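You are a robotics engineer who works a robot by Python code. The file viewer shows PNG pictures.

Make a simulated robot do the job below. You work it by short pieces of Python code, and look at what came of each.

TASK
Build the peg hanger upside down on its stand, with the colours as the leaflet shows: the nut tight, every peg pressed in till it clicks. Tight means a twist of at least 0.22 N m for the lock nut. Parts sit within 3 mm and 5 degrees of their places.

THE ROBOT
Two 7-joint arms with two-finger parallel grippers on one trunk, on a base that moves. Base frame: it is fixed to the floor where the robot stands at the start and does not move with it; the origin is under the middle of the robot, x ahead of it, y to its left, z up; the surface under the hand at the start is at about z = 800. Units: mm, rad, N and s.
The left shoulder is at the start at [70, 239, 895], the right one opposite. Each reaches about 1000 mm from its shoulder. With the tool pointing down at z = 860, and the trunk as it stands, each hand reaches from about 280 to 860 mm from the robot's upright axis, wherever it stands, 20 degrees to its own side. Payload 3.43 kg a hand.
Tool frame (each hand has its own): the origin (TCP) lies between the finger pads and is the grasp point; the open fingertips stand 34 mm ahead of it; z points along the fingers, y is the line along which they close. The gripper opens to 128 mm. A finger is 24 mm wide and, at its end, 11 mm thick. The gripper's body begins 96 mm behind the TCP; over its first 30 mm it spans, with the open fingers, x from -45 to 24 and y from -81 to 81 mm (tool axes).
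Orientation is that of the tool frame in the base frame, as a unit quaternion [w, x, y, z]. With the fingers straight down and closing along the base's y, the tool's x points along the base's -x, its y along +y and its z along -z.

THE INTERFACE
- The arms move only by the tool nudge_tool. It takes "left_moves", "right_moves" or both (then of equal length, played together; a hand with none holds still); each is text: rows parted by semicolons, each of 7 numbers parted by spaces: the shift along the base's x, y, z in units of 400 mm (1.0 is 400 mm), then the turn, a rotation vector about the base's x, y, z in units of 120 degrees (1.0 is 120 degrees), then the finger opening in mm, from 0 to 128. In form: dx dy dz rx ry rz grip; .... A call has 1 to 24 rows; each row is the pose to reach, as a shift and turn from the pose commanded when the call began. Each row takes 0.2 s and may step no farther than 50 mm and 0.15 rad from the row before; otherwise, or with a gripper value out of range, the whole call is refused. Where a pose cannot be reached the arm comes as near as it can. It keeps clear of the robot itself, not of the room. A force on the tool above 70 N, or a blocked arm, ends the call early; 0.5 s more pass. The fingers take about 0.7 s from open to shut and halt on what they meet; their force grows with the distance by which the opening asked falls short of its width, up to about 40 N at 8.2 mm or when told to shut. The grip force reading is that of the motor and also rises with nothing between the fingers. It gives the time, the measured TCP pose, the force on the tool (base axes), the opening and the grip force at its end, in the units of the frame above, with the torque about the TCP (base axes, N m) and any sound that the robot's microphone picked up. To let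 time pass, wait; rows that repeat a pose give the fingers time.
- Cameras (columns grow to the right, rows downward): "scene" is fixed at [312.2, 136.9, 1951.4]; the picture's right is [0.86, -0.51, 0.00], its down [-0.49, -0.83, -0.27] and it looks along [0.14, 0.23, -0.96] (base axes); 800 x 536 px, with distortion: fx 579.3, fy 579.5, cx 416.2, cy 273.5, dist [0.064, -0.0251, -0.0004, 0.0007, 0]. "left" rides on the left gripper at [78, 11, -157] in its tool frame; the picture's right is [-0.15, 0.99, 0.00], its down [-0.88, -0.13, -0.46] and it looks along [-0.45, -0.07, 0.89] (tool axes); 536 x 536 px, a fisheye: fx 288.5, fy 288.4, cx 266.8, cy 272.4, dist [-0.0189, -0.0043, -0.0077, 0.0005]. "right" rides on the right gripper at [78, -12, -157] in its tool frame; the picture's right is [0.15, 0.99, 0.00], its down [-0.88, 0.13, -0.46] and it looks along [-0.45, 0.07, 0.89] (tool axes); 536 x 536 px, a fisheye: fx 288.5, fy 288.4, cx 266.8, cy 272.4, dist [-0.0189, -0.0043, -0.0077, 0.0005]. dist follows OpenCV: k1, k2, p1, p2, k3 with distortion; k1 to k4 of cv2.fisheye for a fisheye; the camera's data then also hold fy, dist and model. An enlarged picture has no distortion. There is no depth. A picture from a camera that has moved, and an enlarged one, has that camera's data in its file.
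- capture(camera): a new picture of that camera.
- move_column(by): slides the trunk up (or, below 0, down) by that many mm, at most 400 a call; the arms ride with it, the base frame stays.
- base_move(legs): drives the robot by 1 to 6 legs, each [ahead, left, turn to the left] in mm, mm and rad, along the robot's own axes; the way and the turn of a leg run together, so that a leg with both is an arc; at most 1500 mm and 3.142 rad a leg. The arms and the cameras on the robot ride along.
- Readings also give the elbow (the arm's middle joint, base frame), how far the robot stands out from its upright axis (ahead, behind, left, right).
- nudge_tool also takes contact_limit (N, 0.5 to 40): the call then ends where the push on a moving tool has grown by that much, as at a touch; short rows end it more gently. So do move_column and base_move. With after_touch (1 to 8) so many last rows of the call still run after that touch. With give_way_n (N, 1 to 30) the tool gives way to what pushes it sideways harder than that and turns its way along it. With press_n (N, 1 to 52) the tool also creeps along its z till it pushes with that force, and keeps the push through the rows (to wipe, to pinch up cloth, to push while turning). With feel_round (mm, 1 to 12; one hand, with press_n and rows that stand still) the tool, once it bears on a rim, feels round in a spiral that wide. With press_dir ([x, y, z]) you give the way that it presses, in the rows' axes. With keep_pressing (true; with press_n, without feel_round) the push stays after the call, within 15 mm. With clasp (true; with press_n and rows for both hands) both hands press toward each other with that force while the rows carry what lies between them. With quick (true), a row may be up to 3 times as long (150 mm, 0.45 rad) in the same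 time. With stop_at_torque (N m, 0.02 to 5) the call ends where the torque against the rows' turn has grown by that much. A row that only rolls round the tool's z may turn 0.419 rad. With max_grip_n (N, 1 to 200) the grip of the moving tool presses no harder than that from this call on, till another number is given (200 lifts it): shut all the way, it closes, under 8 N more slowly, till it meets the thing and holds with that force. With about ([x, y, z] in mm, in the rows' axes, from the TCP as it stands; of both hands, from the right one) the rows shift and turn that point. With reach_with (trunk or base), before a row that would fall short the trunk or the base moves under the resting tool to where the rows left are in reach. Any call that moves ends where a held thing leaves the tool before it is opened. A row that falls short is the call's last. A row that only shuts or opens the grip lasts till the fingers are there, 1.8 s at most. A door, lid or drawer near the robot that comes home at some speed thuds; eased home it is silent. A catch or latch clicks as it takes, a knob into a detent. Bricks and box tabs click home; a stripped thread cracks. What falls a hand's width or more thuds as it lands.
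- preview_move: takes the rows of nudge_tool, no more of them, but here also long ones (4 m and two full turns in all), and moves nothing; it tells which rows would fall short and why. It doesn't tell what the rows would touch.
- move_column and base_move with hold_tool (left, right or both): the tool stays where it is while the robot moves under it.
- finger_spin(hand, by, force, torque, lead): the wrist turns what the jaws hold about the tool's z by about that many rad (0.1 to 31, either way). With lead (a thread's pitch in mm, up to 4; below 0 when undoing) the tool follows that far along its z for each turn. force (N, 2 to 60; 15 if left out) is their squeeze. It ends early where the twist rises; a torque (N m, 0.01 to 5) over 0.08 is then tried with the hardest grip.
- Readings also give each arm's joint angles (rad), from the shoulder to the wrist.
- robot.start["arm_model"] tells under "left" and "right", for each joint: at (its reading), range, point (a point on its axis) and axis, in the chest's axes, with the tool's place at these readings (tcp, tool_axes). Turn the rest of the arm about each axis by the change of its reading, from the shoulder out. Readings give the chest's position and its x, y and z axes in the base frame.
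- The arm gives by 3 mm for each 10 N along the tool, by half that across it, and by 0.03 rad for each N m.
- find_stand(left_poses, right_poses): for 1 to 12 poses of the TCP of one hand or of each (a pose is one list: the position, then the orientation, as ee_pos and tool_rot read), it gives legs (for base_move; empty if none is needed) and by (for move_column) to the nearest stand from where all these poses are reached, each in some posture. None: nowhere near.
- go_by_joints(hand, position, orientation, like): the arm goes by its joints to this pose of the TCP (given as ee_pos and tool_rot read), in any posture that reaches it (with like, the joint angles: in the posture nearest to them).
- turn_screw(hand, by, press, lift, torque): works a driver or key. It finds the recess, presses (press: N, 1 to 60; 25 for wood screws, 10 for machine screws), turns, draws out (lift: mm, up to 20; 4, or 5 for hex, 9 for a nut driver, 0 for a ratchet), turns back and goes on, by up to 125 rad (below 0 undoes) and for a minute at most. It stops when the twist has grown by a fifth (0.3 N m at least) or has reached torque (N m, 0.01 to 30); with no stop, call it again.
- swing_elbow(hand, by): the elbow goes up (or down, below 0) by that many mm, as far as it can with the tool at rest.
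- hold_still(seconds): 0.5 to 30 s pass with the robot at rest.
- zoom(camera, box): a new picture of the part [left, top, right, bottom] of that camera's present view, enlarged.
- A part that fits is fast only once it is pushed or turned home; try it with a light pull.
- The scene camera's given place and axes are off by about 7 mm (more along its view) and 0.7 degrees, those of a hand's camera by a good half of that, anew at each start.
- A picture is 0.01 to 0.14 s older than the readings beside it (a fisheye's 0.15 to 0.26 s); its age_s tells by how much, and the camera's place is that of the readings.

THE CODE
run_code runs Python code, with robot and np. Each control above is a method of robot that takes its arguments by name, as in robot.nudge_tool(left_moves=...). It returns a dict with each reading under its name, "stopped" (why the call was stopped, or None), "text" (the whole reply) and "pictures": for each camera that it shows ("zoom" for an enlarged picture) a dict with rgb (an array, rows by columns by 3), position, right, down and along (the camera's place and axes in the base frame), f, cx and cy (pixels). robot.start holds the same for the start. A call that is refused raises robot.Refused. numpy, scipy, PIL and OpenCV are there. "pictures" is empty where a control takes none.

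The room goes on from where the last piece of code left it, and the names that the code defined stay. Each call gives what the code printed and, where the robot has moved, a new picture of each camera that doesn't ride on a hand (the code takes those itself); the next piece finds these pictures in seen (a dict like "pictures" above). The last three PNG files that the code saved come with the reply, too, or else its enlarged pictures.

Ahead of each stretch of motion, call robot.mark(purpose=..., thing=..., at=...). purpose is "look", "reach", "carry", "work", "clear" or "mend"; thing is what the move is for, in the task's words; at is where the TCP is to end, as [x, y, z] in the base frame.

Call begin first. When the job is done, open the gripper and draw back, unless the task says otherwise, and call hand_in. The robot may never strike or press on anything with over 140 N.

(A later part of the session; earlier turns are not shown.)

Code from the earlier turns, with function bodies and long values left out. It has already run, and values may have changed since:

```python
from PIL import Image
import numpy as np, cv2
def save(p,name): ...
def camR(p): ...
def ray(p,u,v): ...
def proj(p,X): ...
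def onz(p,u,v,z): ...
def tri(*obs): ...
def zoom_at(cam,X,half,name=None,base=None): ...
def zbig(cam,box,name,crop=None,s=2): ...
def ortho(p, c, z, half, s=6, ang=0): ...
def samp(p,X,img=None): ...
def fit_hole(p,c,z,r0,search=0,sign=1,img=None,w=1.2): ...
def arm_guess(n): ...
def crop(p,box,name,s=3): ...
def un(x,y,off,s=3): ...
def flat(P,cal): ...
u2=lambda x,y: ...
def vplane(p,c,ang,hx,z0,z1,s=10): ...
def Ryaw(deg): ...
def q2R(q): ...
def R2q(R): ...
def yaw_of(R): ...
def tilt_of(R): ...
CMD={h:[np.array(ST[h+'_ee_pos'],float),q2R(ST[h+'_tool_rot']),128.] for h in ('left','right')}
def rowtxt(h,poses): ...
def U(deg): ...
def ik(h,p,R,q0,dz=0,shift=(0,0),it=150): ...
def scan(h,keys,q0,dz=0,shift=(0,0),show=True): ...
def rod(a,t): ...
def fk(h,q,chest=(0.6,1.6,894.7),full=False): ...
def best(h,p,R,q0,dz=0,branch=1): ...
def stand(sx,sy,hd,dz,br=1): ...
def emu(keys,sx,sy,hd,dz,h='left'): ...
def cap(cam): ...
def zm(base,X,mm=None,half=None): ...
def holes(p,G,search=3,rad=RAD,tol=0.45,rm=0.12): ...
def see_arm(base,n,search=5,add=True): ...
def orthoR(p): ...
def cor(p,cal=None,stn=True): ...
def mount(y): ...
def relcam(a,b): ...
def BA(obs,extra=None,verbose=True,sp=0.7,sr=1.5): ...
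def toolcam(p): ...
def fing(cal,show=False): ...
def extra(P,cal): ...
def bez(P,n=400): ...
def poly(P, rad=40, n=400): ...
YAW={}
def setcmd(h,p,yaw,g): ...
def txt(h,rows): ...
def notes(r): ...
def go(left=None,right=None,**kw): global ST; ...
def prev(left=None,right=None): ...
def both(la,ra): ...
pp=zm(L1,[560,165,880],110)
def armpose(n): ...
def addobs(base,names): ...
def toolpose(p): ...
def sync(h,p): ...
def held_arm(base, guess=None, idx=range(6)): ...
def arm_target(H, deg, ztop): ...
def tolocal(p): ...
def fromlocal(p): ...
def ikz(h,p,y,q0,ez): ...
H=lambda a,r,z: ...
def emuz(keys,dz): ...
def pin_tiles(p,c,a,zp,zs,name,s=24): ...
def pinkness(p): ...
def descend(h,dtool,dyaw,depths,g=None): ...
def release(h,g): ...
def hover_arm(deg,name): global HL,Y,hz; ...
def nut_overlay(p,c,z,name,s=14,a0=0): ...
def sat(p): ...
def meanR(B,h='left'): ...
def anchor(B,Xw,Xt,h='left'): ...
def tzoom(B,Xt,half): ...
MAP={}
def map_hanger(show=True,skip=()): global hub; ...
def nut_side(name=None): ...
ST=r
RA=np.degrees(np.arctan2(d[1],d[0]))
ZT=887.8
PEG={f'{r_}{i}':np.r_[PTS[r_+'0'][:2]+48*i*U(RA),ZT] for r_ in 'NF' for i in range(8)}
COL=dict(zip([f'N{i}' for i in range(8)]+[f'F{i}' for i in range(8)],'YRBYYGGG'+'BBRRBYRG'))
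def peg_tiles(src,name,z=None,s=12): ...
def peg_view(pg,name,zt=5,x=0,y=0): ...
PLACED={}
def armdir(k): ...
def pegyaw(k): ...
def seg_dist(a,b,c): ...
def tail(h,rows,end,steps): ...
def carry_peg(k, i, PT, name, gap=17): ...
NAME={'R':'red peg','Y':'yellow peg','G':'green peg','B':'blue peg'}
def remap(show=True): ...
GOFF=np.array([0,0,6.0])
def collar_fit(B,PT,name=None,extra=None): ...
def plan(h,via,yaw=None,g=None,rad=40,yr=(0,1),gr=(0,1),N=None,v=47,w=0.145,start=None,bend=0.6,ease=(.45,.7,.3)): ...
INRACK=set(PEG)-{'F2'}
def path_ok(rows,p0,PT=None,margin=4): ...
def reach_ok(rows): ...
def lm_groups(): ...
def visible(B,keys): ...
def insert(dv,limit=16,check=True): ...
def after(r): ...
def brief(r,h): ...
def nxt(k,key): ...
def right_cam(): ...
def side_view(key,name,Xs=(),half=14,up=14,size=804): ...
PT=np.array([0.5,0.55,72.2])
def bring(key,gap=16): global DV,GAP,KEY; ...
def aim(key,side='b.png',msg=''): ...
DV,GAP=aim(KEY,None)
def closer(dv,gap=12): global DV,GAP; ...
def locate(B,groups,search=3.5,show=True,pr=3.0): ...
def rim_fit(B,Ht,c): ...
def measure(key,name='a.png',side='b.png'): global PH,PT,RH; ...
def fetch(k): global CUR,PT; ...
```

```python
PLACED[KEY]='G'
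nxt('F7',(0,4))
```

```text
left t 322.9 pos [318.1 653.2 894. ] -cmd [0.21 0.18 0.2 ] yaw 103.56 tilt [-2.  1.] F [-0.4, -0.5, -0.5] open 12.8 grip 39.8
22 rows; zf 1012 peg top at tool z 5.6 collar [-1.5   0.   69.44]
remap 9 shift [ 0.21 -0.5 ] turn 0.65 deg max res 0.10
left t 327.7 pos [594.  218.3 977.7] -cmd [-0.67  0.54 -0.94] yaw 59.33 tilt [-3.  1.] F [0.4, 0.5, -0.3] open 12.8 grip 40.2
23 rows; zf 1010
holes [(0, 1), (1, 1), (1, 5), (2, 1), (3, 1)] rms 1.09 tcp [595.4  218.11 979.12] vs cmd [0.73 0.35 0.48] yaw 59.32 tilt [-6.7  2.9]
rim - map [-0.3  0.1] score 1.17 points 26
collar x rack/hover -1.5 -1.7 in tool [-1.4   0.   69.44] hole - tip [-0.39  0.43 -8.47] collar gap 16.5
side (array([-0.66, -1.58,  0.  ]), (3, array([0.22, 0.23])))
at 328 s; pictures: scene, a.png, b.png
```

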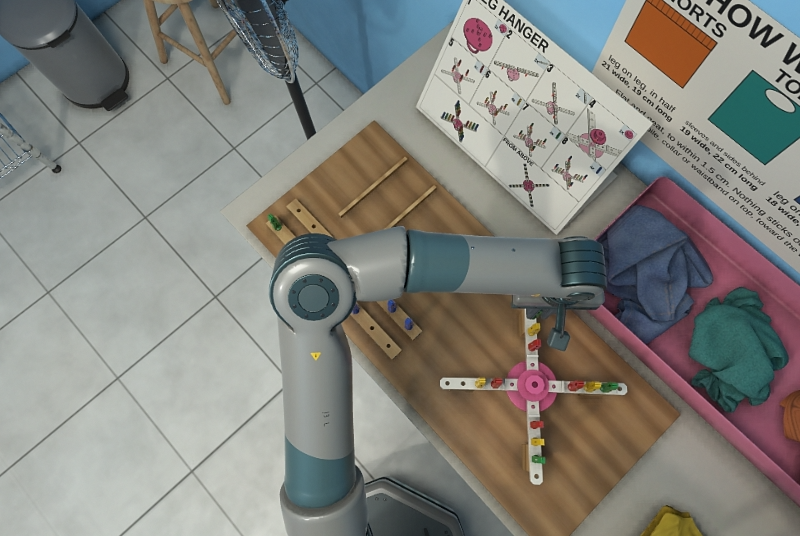

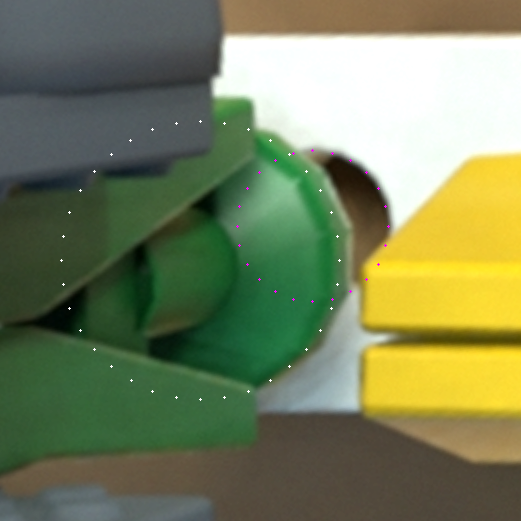

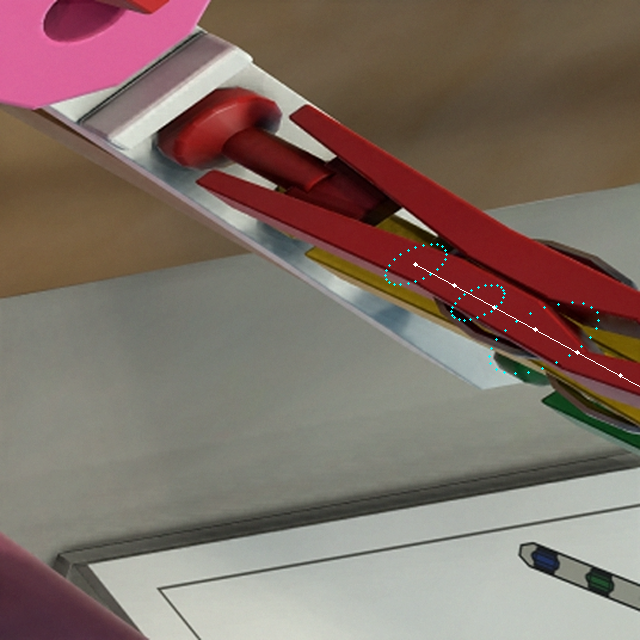

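```python
snap,e=insert(DV+[0.1,0.15,0])
if snap and e[2]<1.8: PLACED[KEY]=COL[CUR]
if KEY in PLACED: nxt('N7',(1,4))
```

```text
left t 330.4 pos [595.6 217.8 962.2] -cmd [0. 0. 0.] yaw 59.18 tilt [ 5. -4.] F [-1.6, -0.2, 1.2] open 12.8 grip 40.6
   >> heard: snap
   >> stopped in row 11 (left hand): the force on the tool changed by as much as was asked; the commanded pose now lies on the row's line, as far along as the tool got
snap collar - hole [ 0.36  0.47 -0.49] landmarks 5
left t 335.9 pos [263.4 640.2 895.2] -cmd [-0.98  0.28  1.4 ] yaw 103.56 tilt [-2.  1.] F [0.9, 1.2, -0.1] open 12.4 grip 39.7
20 rows; zf 1012 peg top at tool z 6.8 collar [-1.   -0.5  70.61]
remap 8 shift [ 0.38 -0.52] turn 0.57 deg max res 0.10
left t 340.7 pos [425.2 176.4 979.3] -cmd [-0.87  0.08 -0.51] yaw 149.26 tilt [-4.  1.] F [0.3, 0.2, 0.2] open 12.4 grip 40.2
22 rows; zf 1010
holes [(0, 1), (1, 1), (2, 1), (3, 1)] rms 1.03 tcp [424.75 175.96 981.4 ] vs cmd [-1.31 -0.36  1.58] yaw 149.35 tilt [-5.4 -1.7]
rim - map [-0.1  0.2] score 1.26 points 32
collar x rack/hover -1.0 -1.2 in tool [-0.9  -0.5  70.61] hole - tip [ 0.96  0.72 -9.58] collar gap 17.6
side (array([-0.38, -1.28,  0.  ]), (3, array([0.2 , 0.11])))
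at 341 s; pictures: scene, a.png, b.png
```

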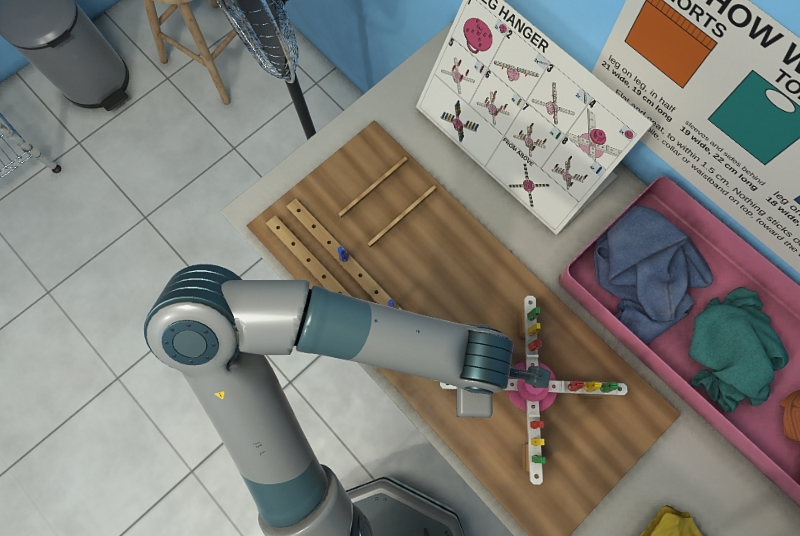

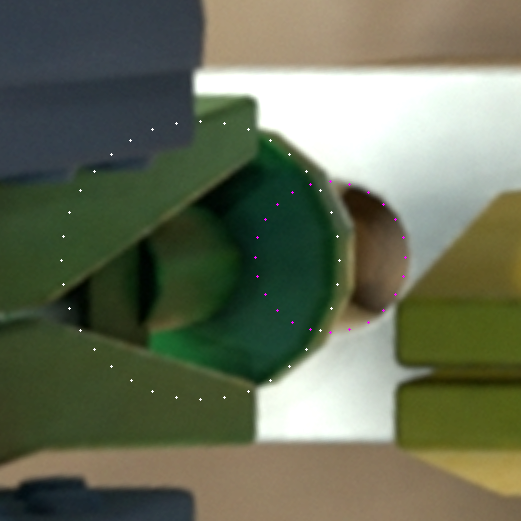

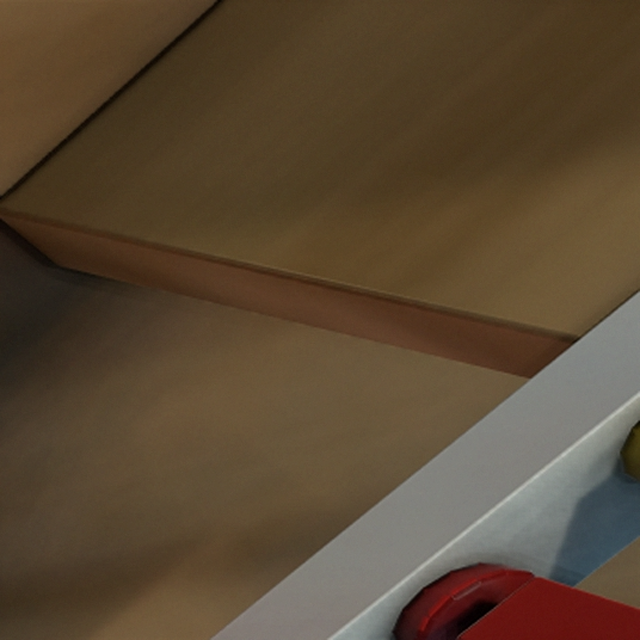

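```python
print(KEY,CUR,sorted(PLACED),DV,GAP)
B=cap('left'); moved=np.linalg.norm(toolpose(B)[0]-np.array(ST['left_ee_pos'])); print('pose change',moved.round(1))
if KEY==(1,4) and KEY not in PLACED and moved<4:
    snap,e=insert(DV*0.85)
    if snap and e[2]<1.8: PLACED[KEY]=COL[CUR]
    B=cap('left'); pg=tzoom(B,[0,0,60],45); save(pg,'a.png')
    # how far the posts reach under the arms (the blue pegs are pressed at r = 152)
    c=cor(pp); ctr=np.array([531.1,113.7])
    for uv in [(385,177),(428,205),(360,317),(318,290)]:
        X=np.array([580-110+uv[0]/3,190+110-uv[1]/3]); print('post corner r',((X-ctr)@U(58.5)).round(1),'side',((X-ctr)@U(148.5)).round(1))
```

```text
(1, 4) N7 [(0, 2), (0, 3), (0, 4), (1, 2), (1, 3), (2, 2), (2, 3), (2, 4), (3, 2), (3, 3), (3, 4)] [ 0.96  0.72 -9.58] 17.578268865728546
pose change 0.5
left t 343.4 pos [427.1 176.6 964.3] -cmd [0. 0. 0.] yaw 149.26 tilt [5. 5.] F [0.0, 0.4, 0.5] open 12.4 grip 40.4
   >> heard: snap
   >> stopped in row 11 (left hand): the force on the tool changed by as much as was asked; the commanded pose now lies on the row's line, as far along as the tool got
snap collar - hole [-0.14 -0.04  0.51] landmarks 4
post corner r 143.7 side 9.2
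post corner r 143.2 side -7.9
post corner r 99.5 side -8.1
post corner r 99.9 side 8.5
at 343 s; pictures: scene, a.png
```

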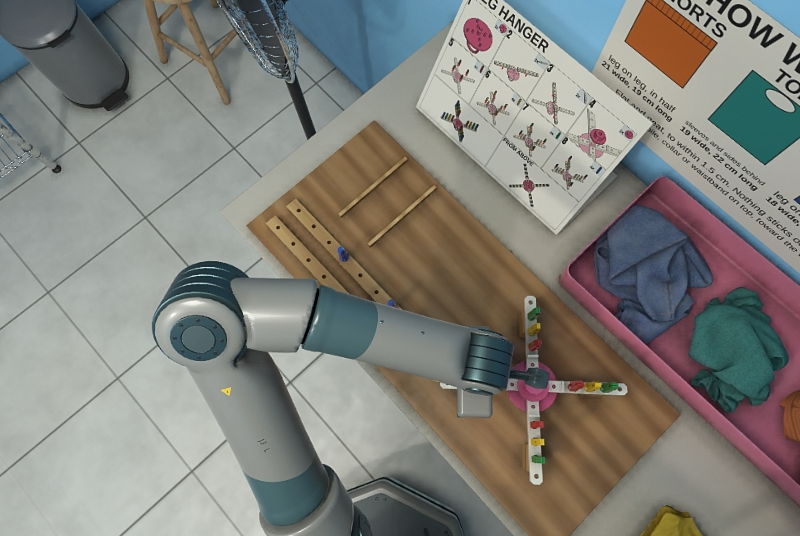

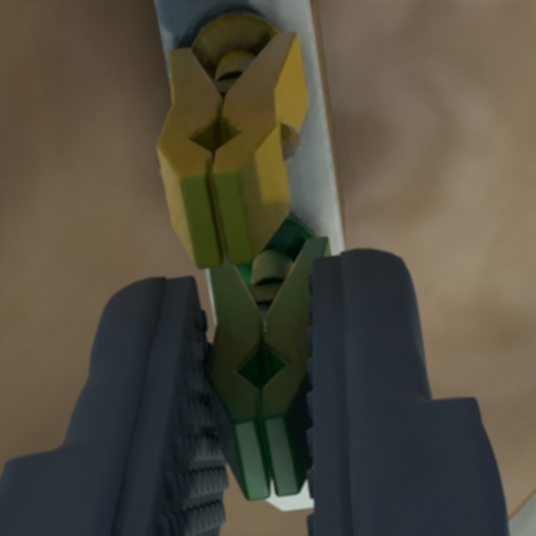

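```python
def nxt(k,key,gap=16):
    r=fetch(k)
    if r is None: return
    if not(11.5<r['left_opening']<14.5) or r['stopped']: print('odd grip'); return
    bring(key,gap)
if (1,4) in PLACED: nxt('F0',(3,5),19)
```

```text
left t 347.3 pos [396.  326.5 895. ] -cmd [-0.74  0.1   1.2 ] yaw 103.40 tilt [ 4. -1.] F [0.1, 0.3, 1.0] open 12.6 grip 39.9
13 rows; zf 1012 peg top at tool z 5.9 collar [-0.5 -0.7 69.7]
remap 7 shift [ 0.36 -0.62] turn 0.45 deg max res 0.10
left t 352.1 pos [661.3  32.8 981.2] -cmd [ 0.09  0.15 -0.7 ] yaw 148.57 tilt [-1.  4.] F [-0.7, 0.2, -1.1] open 12.6 grip 39.5
22 rows; zf 1050
holes [(2, 5)] rms 0.25 tcp [660.24  31.85 981.63] vs cmd [-0.97 -0.8  -0.27] yaw 148.66 tilt [-1.9  3.6]
rim - map [-0.4  0.5] score 1.28 points 32
collar x rack/hover -0.5 -0.6 in tool [-0.4 -0.5 69.7] hole - tip [  0.64   0.9  -10.72] collar gap 18.7
side (array([-0.67, -1.37,  0.  ]), (3, array([0.26, 0.25])))
at 352 s; pictures: scene, a.png, b.png
```

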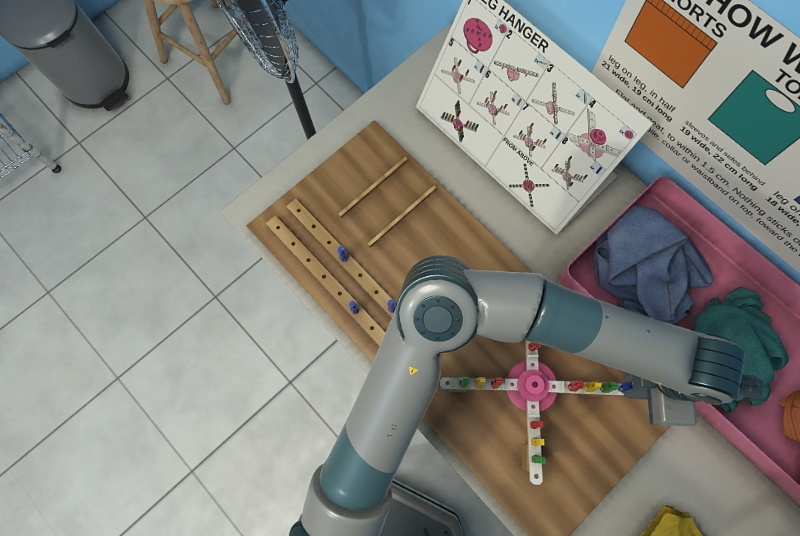

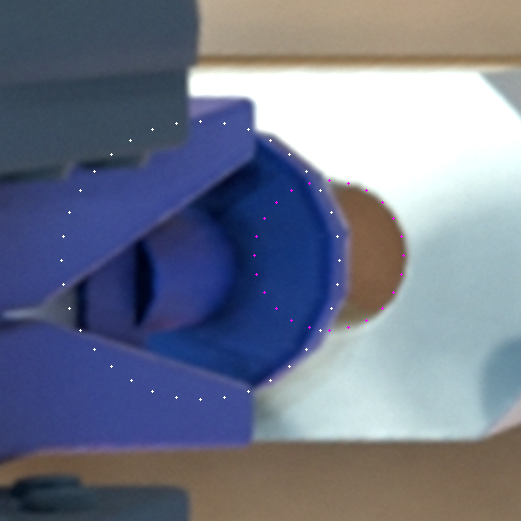

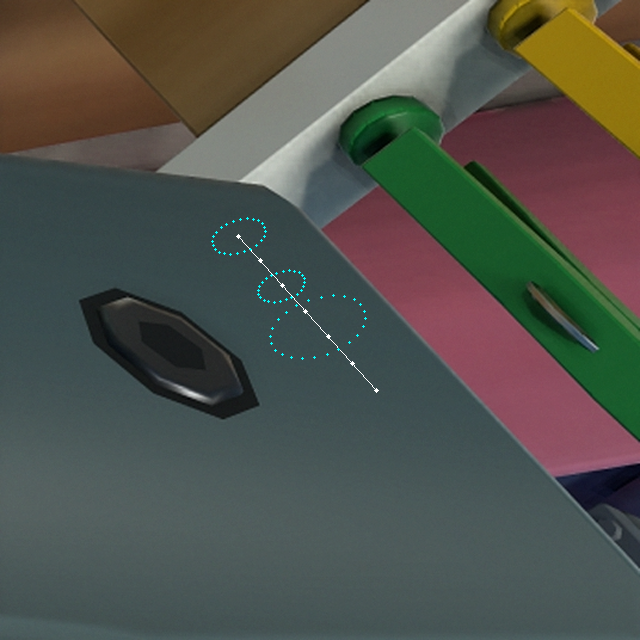

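```python
snap,e=insert(DV+[-0.2,0.1,0])
B=cap('left'); pg=tzoom(B,[5,0,65],35); save(pg,'c.png')
if snap and e[2]<1.8: PLACED[KEY]=COL[CUR]
if KEY in PLACED: nxt('F1',(2,5),19)
```

```text
left t 355.2 pos [662.1  31.6 963.7] -cmd [0. 0. 0.] yaw 148.57 tilt [ 8. -0.] F [-1.2, 2.1, 0.8] open 12.6 grip 40.5
   >> heard: snap
   >> stopped in row 12 (left hand): the force on the tool changed by as much as was asked; the commanded pose now lies on the row's line, as far along as the tool got
snap collar - hole [0.84 0.87 0.5 ] landmarks 0
left t 360.7 pos [385.2 373.3 894.9] -cmd [-0.27  0.24  1.1 ] yaw 103.65 tilt [-0. -0.] F [-0.6, -0.5, -0.1] open 12.6 grip 40.2
18 rows; zf 1012 peg top at tool z 6.1 collar [-0.4  -1.2  69.93]
remap 7 shift [ 0.39 -0.66] turn 0.49 deg max res 0.10
left t 365.5 pos [452.  -16.7 982.4] -cmd [-0.66  0.31  0.27] yaw 59.75 tilt [ 4. -2.] F [-0.6, 0.2, -0.8] open 12.6 grip 39.7
22 rows; zf 1050
holes [(1, 5)] rms 0.16 tcp [451.27 -16.76 982.44] vs cmd [-1.38  0.24  0.31] yaw 59.78 tilt [ 2.4 -2.6]
rim - map [-1.   0.6] score 1.31 points 21
collar x rack/hover -0.4 -0.5 in tool [-0.3  -0.8  69.93] hole - tip [  1.48   0.67 -11.31] collar gap 19.3
side (array([-0.57, -1.26,  0.  ]), (2, array([0.2 , 0.12])))
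at 365 s; pictures: scene, c.png, a.png, b.png
```

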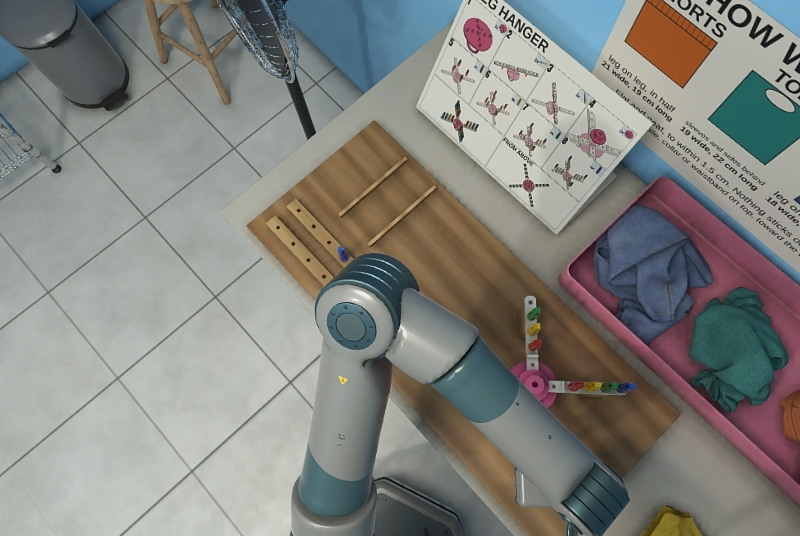

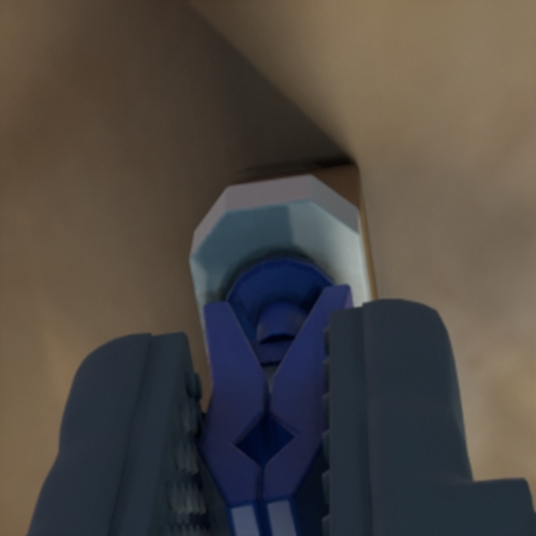

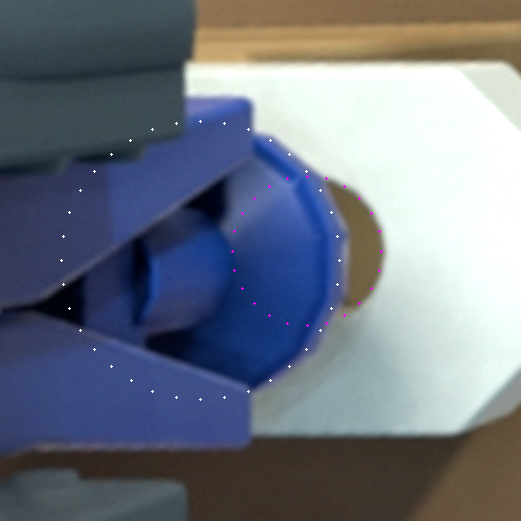

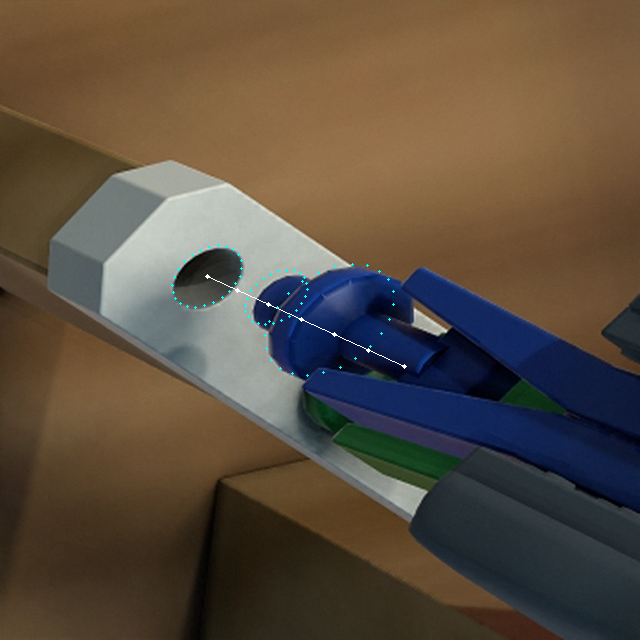

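```python
snap,e=insert(DV)
print(side_view(KEY,'c.png',[(MAP[KEY],7)],half=12,up=5,size=640))
if snap and e[2]<1.8: PLACED[KEY]=COL[CUR]
if KEY in PLACED: nxt('N2',(0,5),18)
```

```text
left t 368.4 pos [452.7 -17.6 964.2] -cmd [0. 0. 0.] yaw 59.75 tilt [  3. -10.] F [1.2, 0.3, 0.6] open 12.6 grip 39.8
   >> heard: snap
   >> stopped in row 12 (left hand): the force on the tool changed by as much as was asked; the commanded pose now lies on the row's line, as far along as the tool got
snap collar - hole [0.89 0.83 0.84] landmarks 0
(array([-0.55, -0.56,  0.  ]), (1, array([0., 0.])))
left t 374.0 pos [321.6 407.5 891.4] -cmd [ 0.9   0.88 -2.4 ] yaw 103.49 tilt [-1. -2.] F [-0.2, -1.3, -0.3] open 12.7 grip 39.9
18 rows; zf 1012 peg top at tool z 4.5 collar [-0.5   0.9  68.32]
remap 6 shift [ 0.22 -0.63] turn 0.55 deg max res 0.09
left t 378.5 pos [611.5 242.8 979.1] -cmd [ 0.96  0.86 -0.42] yaw 59.23 tilt [-5.  2.] F [0.1, -0.9, 0.3] open 12.6 grip 39.9
19 rows; zf 1010
holes [(0, 1), (1, 1), (1, 5), (2, 1), (3, 1)] rms 0.34 tcp [610.95 242.75 978.5 ] vs cmd [ 0.41  0.81 -1.03] yaw 59.17 tilt [-6.4  1.4]
rim - map [-0.3  0.2] score 0.89 points 30
collar x rack/hover -0.5 -0.6 in tool [-0.4   0.5  68.32] hole - tip [-0.52  0.14 -8.97] collar gap 17.0
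side (array([-0.83, -1.49,  0.  ]), (2, array([0.08, 0.01])))
at 378 s; pictures: scene, c.png, a.png, b.png
```

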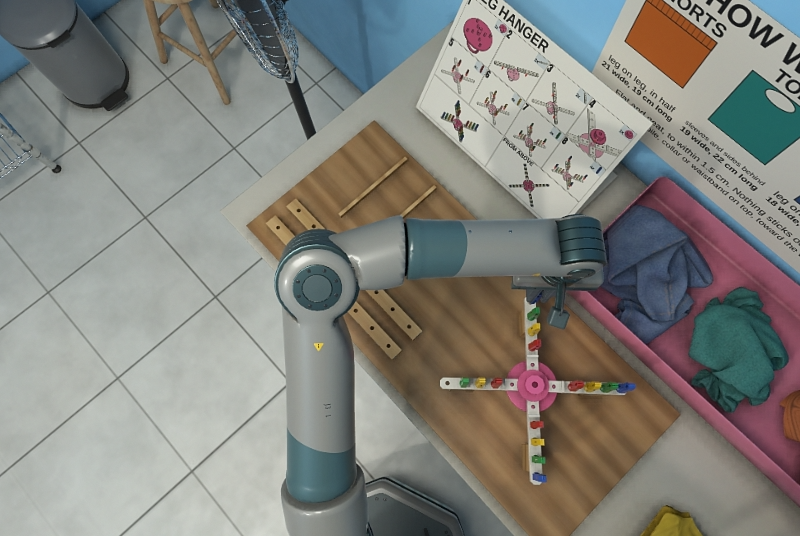

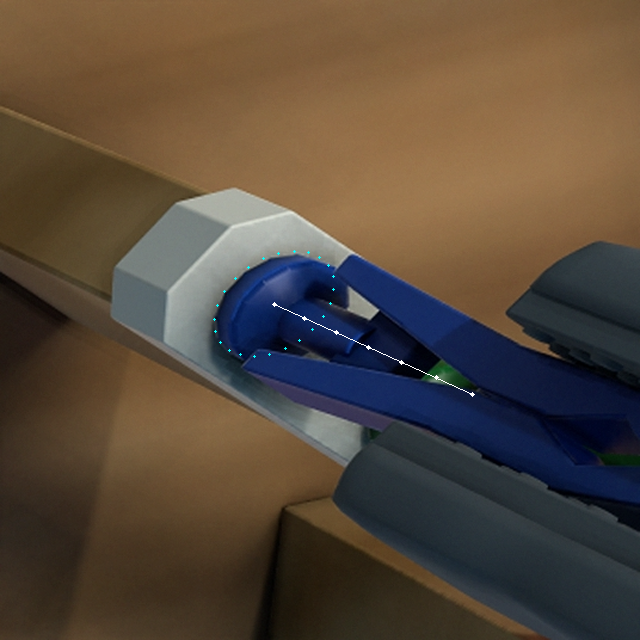

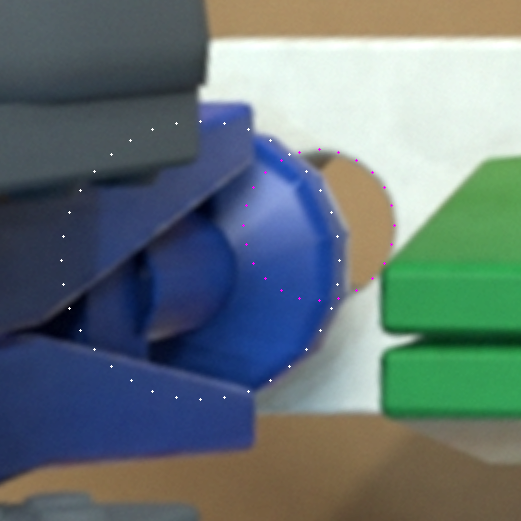

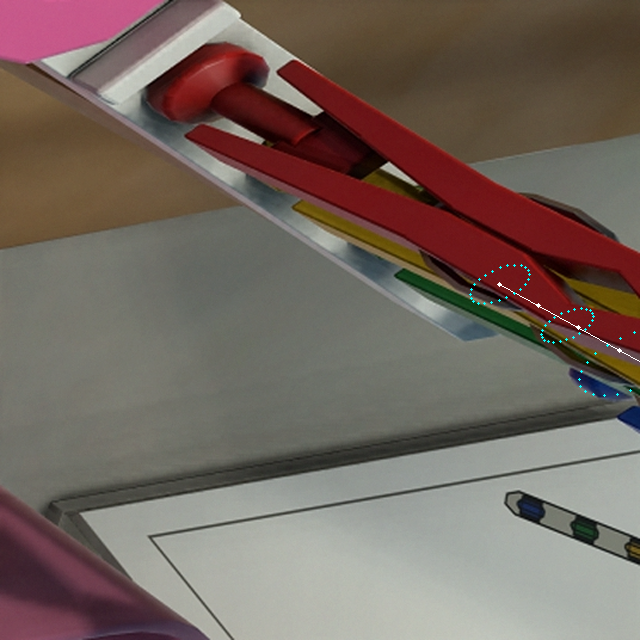

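```python
snap,e=insert(DV+[0.1,0.15,0])
if snap and e[2]<1.8: PLACED[KEY]=COL[CUR]
if KEY in PLACED: nxt('F4',(1,5),18)
```

```text
left t 381.4 pos [610.5 243.2 963.1] -cmd [0. 0. 0.] yaw 59.23 tilt [ 1. -2.] F [-1.2, 0.9, 1.9] open 12.6 grip 40.4
   >> heard: snap
   >> stopped in row 12 (left hand): the force on the tool changed by as much as was asked; the commanded pose now lies on the row's line, as far along as the tool got
snap collar - hole [0.18 0.56 1.28] landmarks 5
left t 385.7 pos [351.3 512.7 893.3] -cmd [-0.38 -0.34 -0.5 ] yaw 103.65 tilt [-2.  4.] F [-0.4, -0.5, 1.2] open 12.6 grip 40.2
16 rows; zf 1012 peg top at tool z 5.4 collar [-2.1  -0.9  69.21]
remap 5 shift [ 0.27 -0.57] turn 0.27 deg max res 0.08
left t 390.0 pos [403.4 190.1 981.2] -cmd [ 0.39 -0.22  0.79] yaw 149.15 tilt [-1.  4.] F [0.6, -0.5, -0.5] open 12.6 grip 39.6
19 rows; zf 1010
holes [(0, 1), (1, 1), (2, 1), (3, 1)] rms 0.42 tcp [403.77 190.14 981.03] vs cmd [ 0.76 -0.18  0.62] yaw 149.21 tilt [0.  4.3]
rim - map [ 2.6 -1.4] score 0.43 points 41
collar x rack/hover -2.1 -2.4 in tool [-2.   -0.9  69.21] hole - tip [ -0.56   0.14 -10.63] collar gap 18.6
side (array([-0.68, -1.49,  0.  ]), (2, array([0.08, 0.02])))
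at 390 s; pictures: scene, a.png, b.png
```

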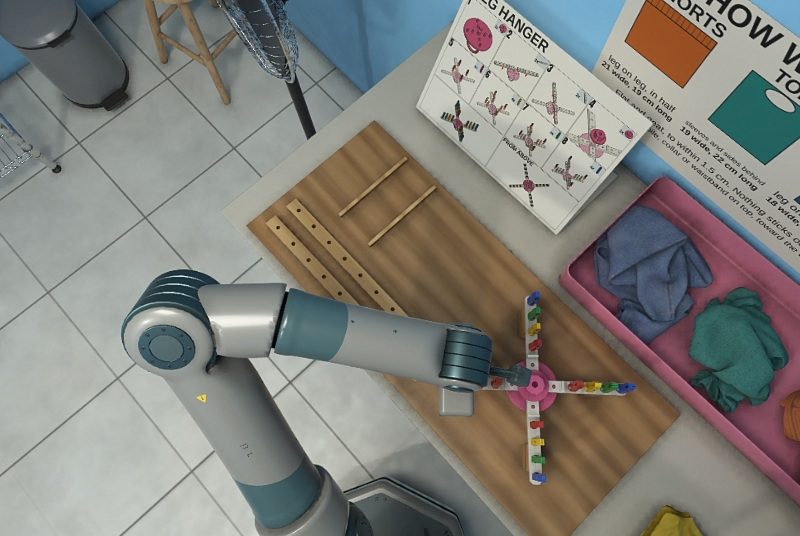

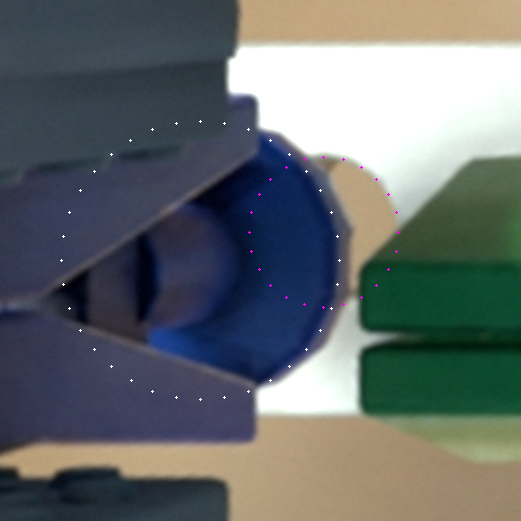

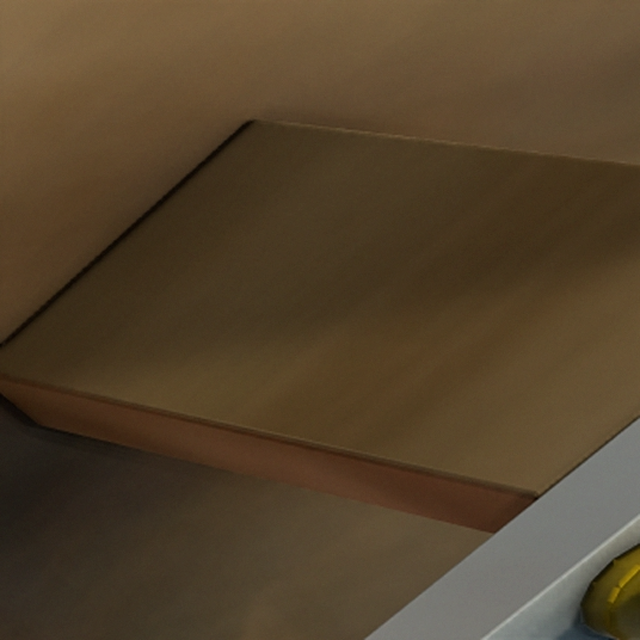

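```python
snap,e=insert(DV+[-0.2,0.1,0])
if snap and e[2]<1.8:
    PLACED[KEY]=COL[CUR]
    p=CMD['left'][0].copy(); END=np.array([400,300,1080.])
    body=plan('left',[p+[0,0,60],END],yaw=90,g=60,rad=22,yr=(0.25,1),gr=(0.25,0.9),start=(p,YAW['left'],27))
    if path_ok(body,p) and reach_ok(body):
        robot.mark(purpose='clear',thing='peg hanger',at=list(map(float,END)))
        r=go([(p,YAW['left'],27)]+body)
        S=remap(); ps=zm(S,[531,114,925],half=112); save(ps,'a.png')
        Lf=cap('left'); save(Lf,'b.png'); Rf=cap('right'); pz=zm(Rf,[531,100,915],half=62); Image.fromarray(np.clip(pz['rgb']*1.6,0,255).astype(np.uint8)).resize((1072,1072),Image.LANCZOS).save('c.png')
print(len(PLACED))
```

```text
left t 393.0 pos [402.3 189.3 962.7] -cmd [0. 0. 0.] yaw 149.26 tilt [3. 3.] F [0.3, 0.1, 0.3] open 12.6 grip 39.4
   >> heard: snap
   >> stopped in row 12 (left hand): the force on the tool changed by as much as was asked; the commanded pose now lies on the row's line, as far along as the tool got
snap collar - hole [-0.06  0.48  0.8 ] landmarks 4
left t 396.1 pos [ 399.   299.4 1080.1] -cmd [-1.  -0.6  0.1] yaw 89.84 tilt [-1. -4.] F [-0.3, -0.9, -0.1] open 60.0 grip 0.1
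remap 4 shift [ 0.17 -0.77] turn 0.80 deg max res 0.08
16
at 396 s; pictures: scene, a.png, b.png, c.png
```

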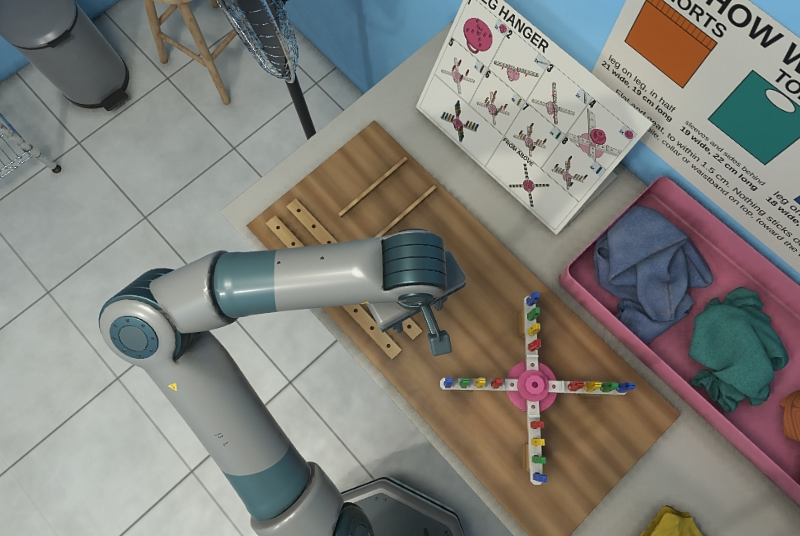

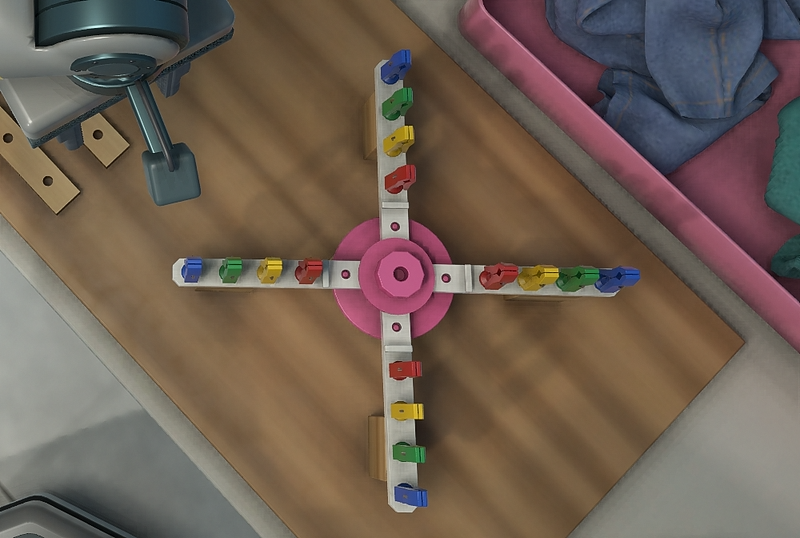

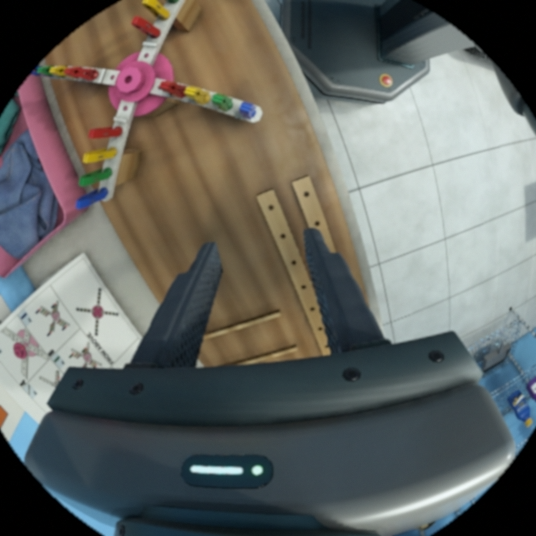

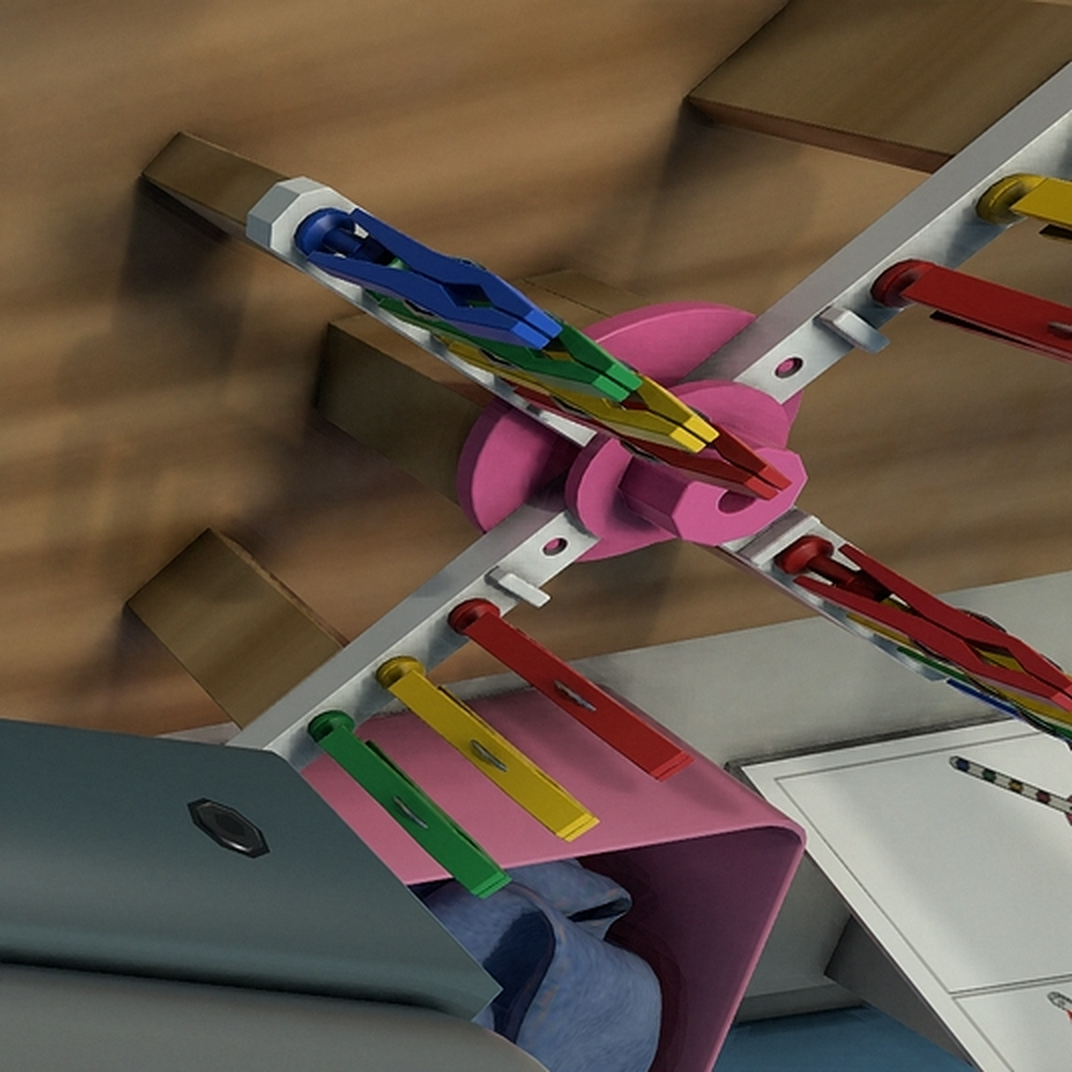

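```python
S=cap('scene'); rowsI=[]
for k in range(4):
    p=zm(S,(MAP[(k,2)]+MAP[(k,5)])/2+[0,0,55],half=36); c=cor(p); row=[]
    for i in range(2,6):
        im=np.clip(ortho(c,MAP[(k,i)],957,9,12,np.radians(armdir(k)))*1.3,0,255).astype(np.uint8).copy()
        cv2.rectangle(im,(108-60,108-36),(108+60,108+36),(255,255,255),1); cv2.putText(im,f'{k},{i}',(3,14),0,0.5,(255,255,255)); row.append(im)
    rowsI.append(np.hstack(row))
Image.fromarray(np.vstack(rowsI)).save('a.png')
p=zm(Lf,(MAP[(0,2)]+MAP[(0,5)])/2+[0,0,25],half=50); Image.fromarray(np.clip(p['rgb']*1.3,0,255).astype(np.uint8)).resize((900,900),Image.LANCZOS).save('b.png')
p=zm(Lf,(MAP[(1,2)]+MAP[(1,5)])/2+[0,0,15],half=58); Image.fromarray(np.clip(p['rgb']*1.3,0,255).astype(np.uint8)).resize((900,900),Image.LANCZOS).save('c.png')
ctr=np.mean([MAP[(k,1)] for k in range(4)],0)
ps=zm(S,ctr,half=45); print('hub',ctr,'nut top',fit_hole(cor(ps),ctr,913.4,5.3,search=2),'arm directions',[round(armdir(k)%90,2) for k in range(4)])
```

```text
hub [531.42 112.93 893.2 ] nut top (array([531.3 , 112.86, 913.4 ]), np.float64(5.387442936545864), np.float64(0.0379822795040662)) arm directions [np.float64(59.37), np.float64(59.53), np.float64(59.92), np.float64(58.94)]
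at 396 s; pictures: a.png, b.png, c.png
```

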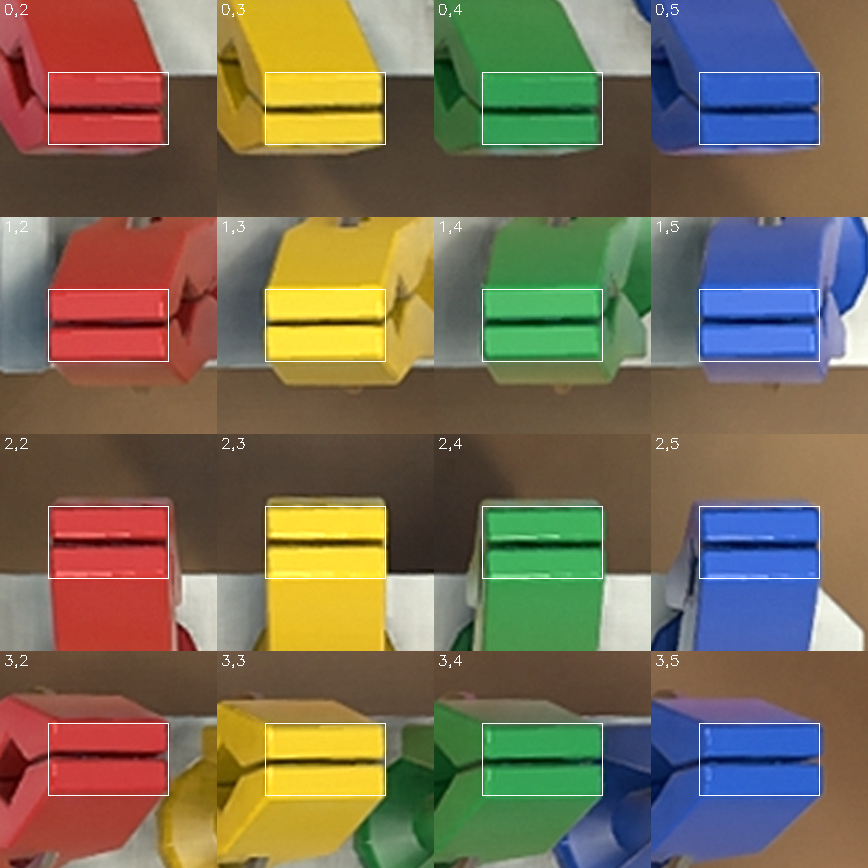

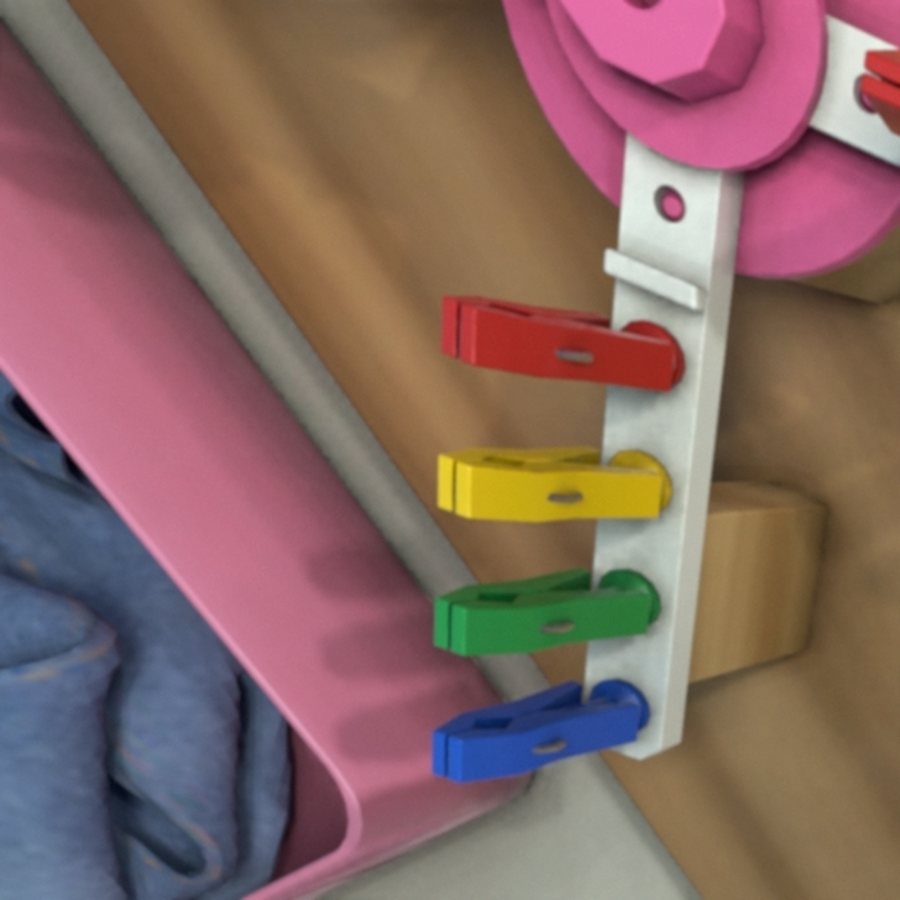

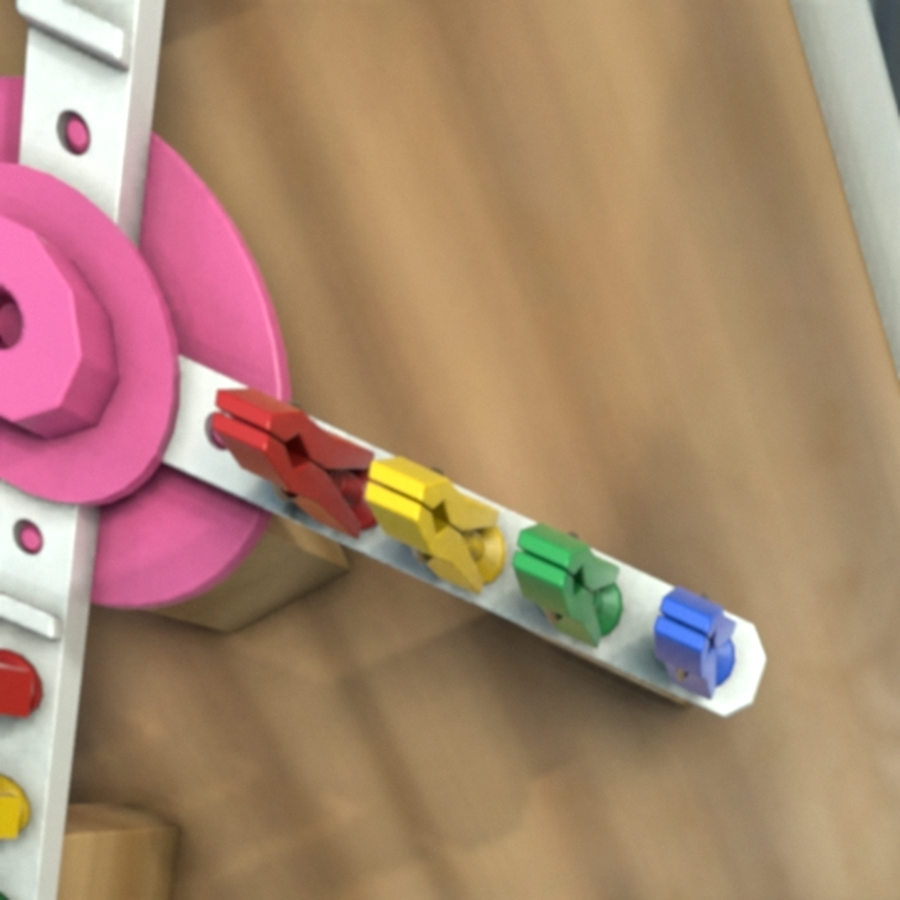

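Request:
hand_in()

```text
Handed in.
```

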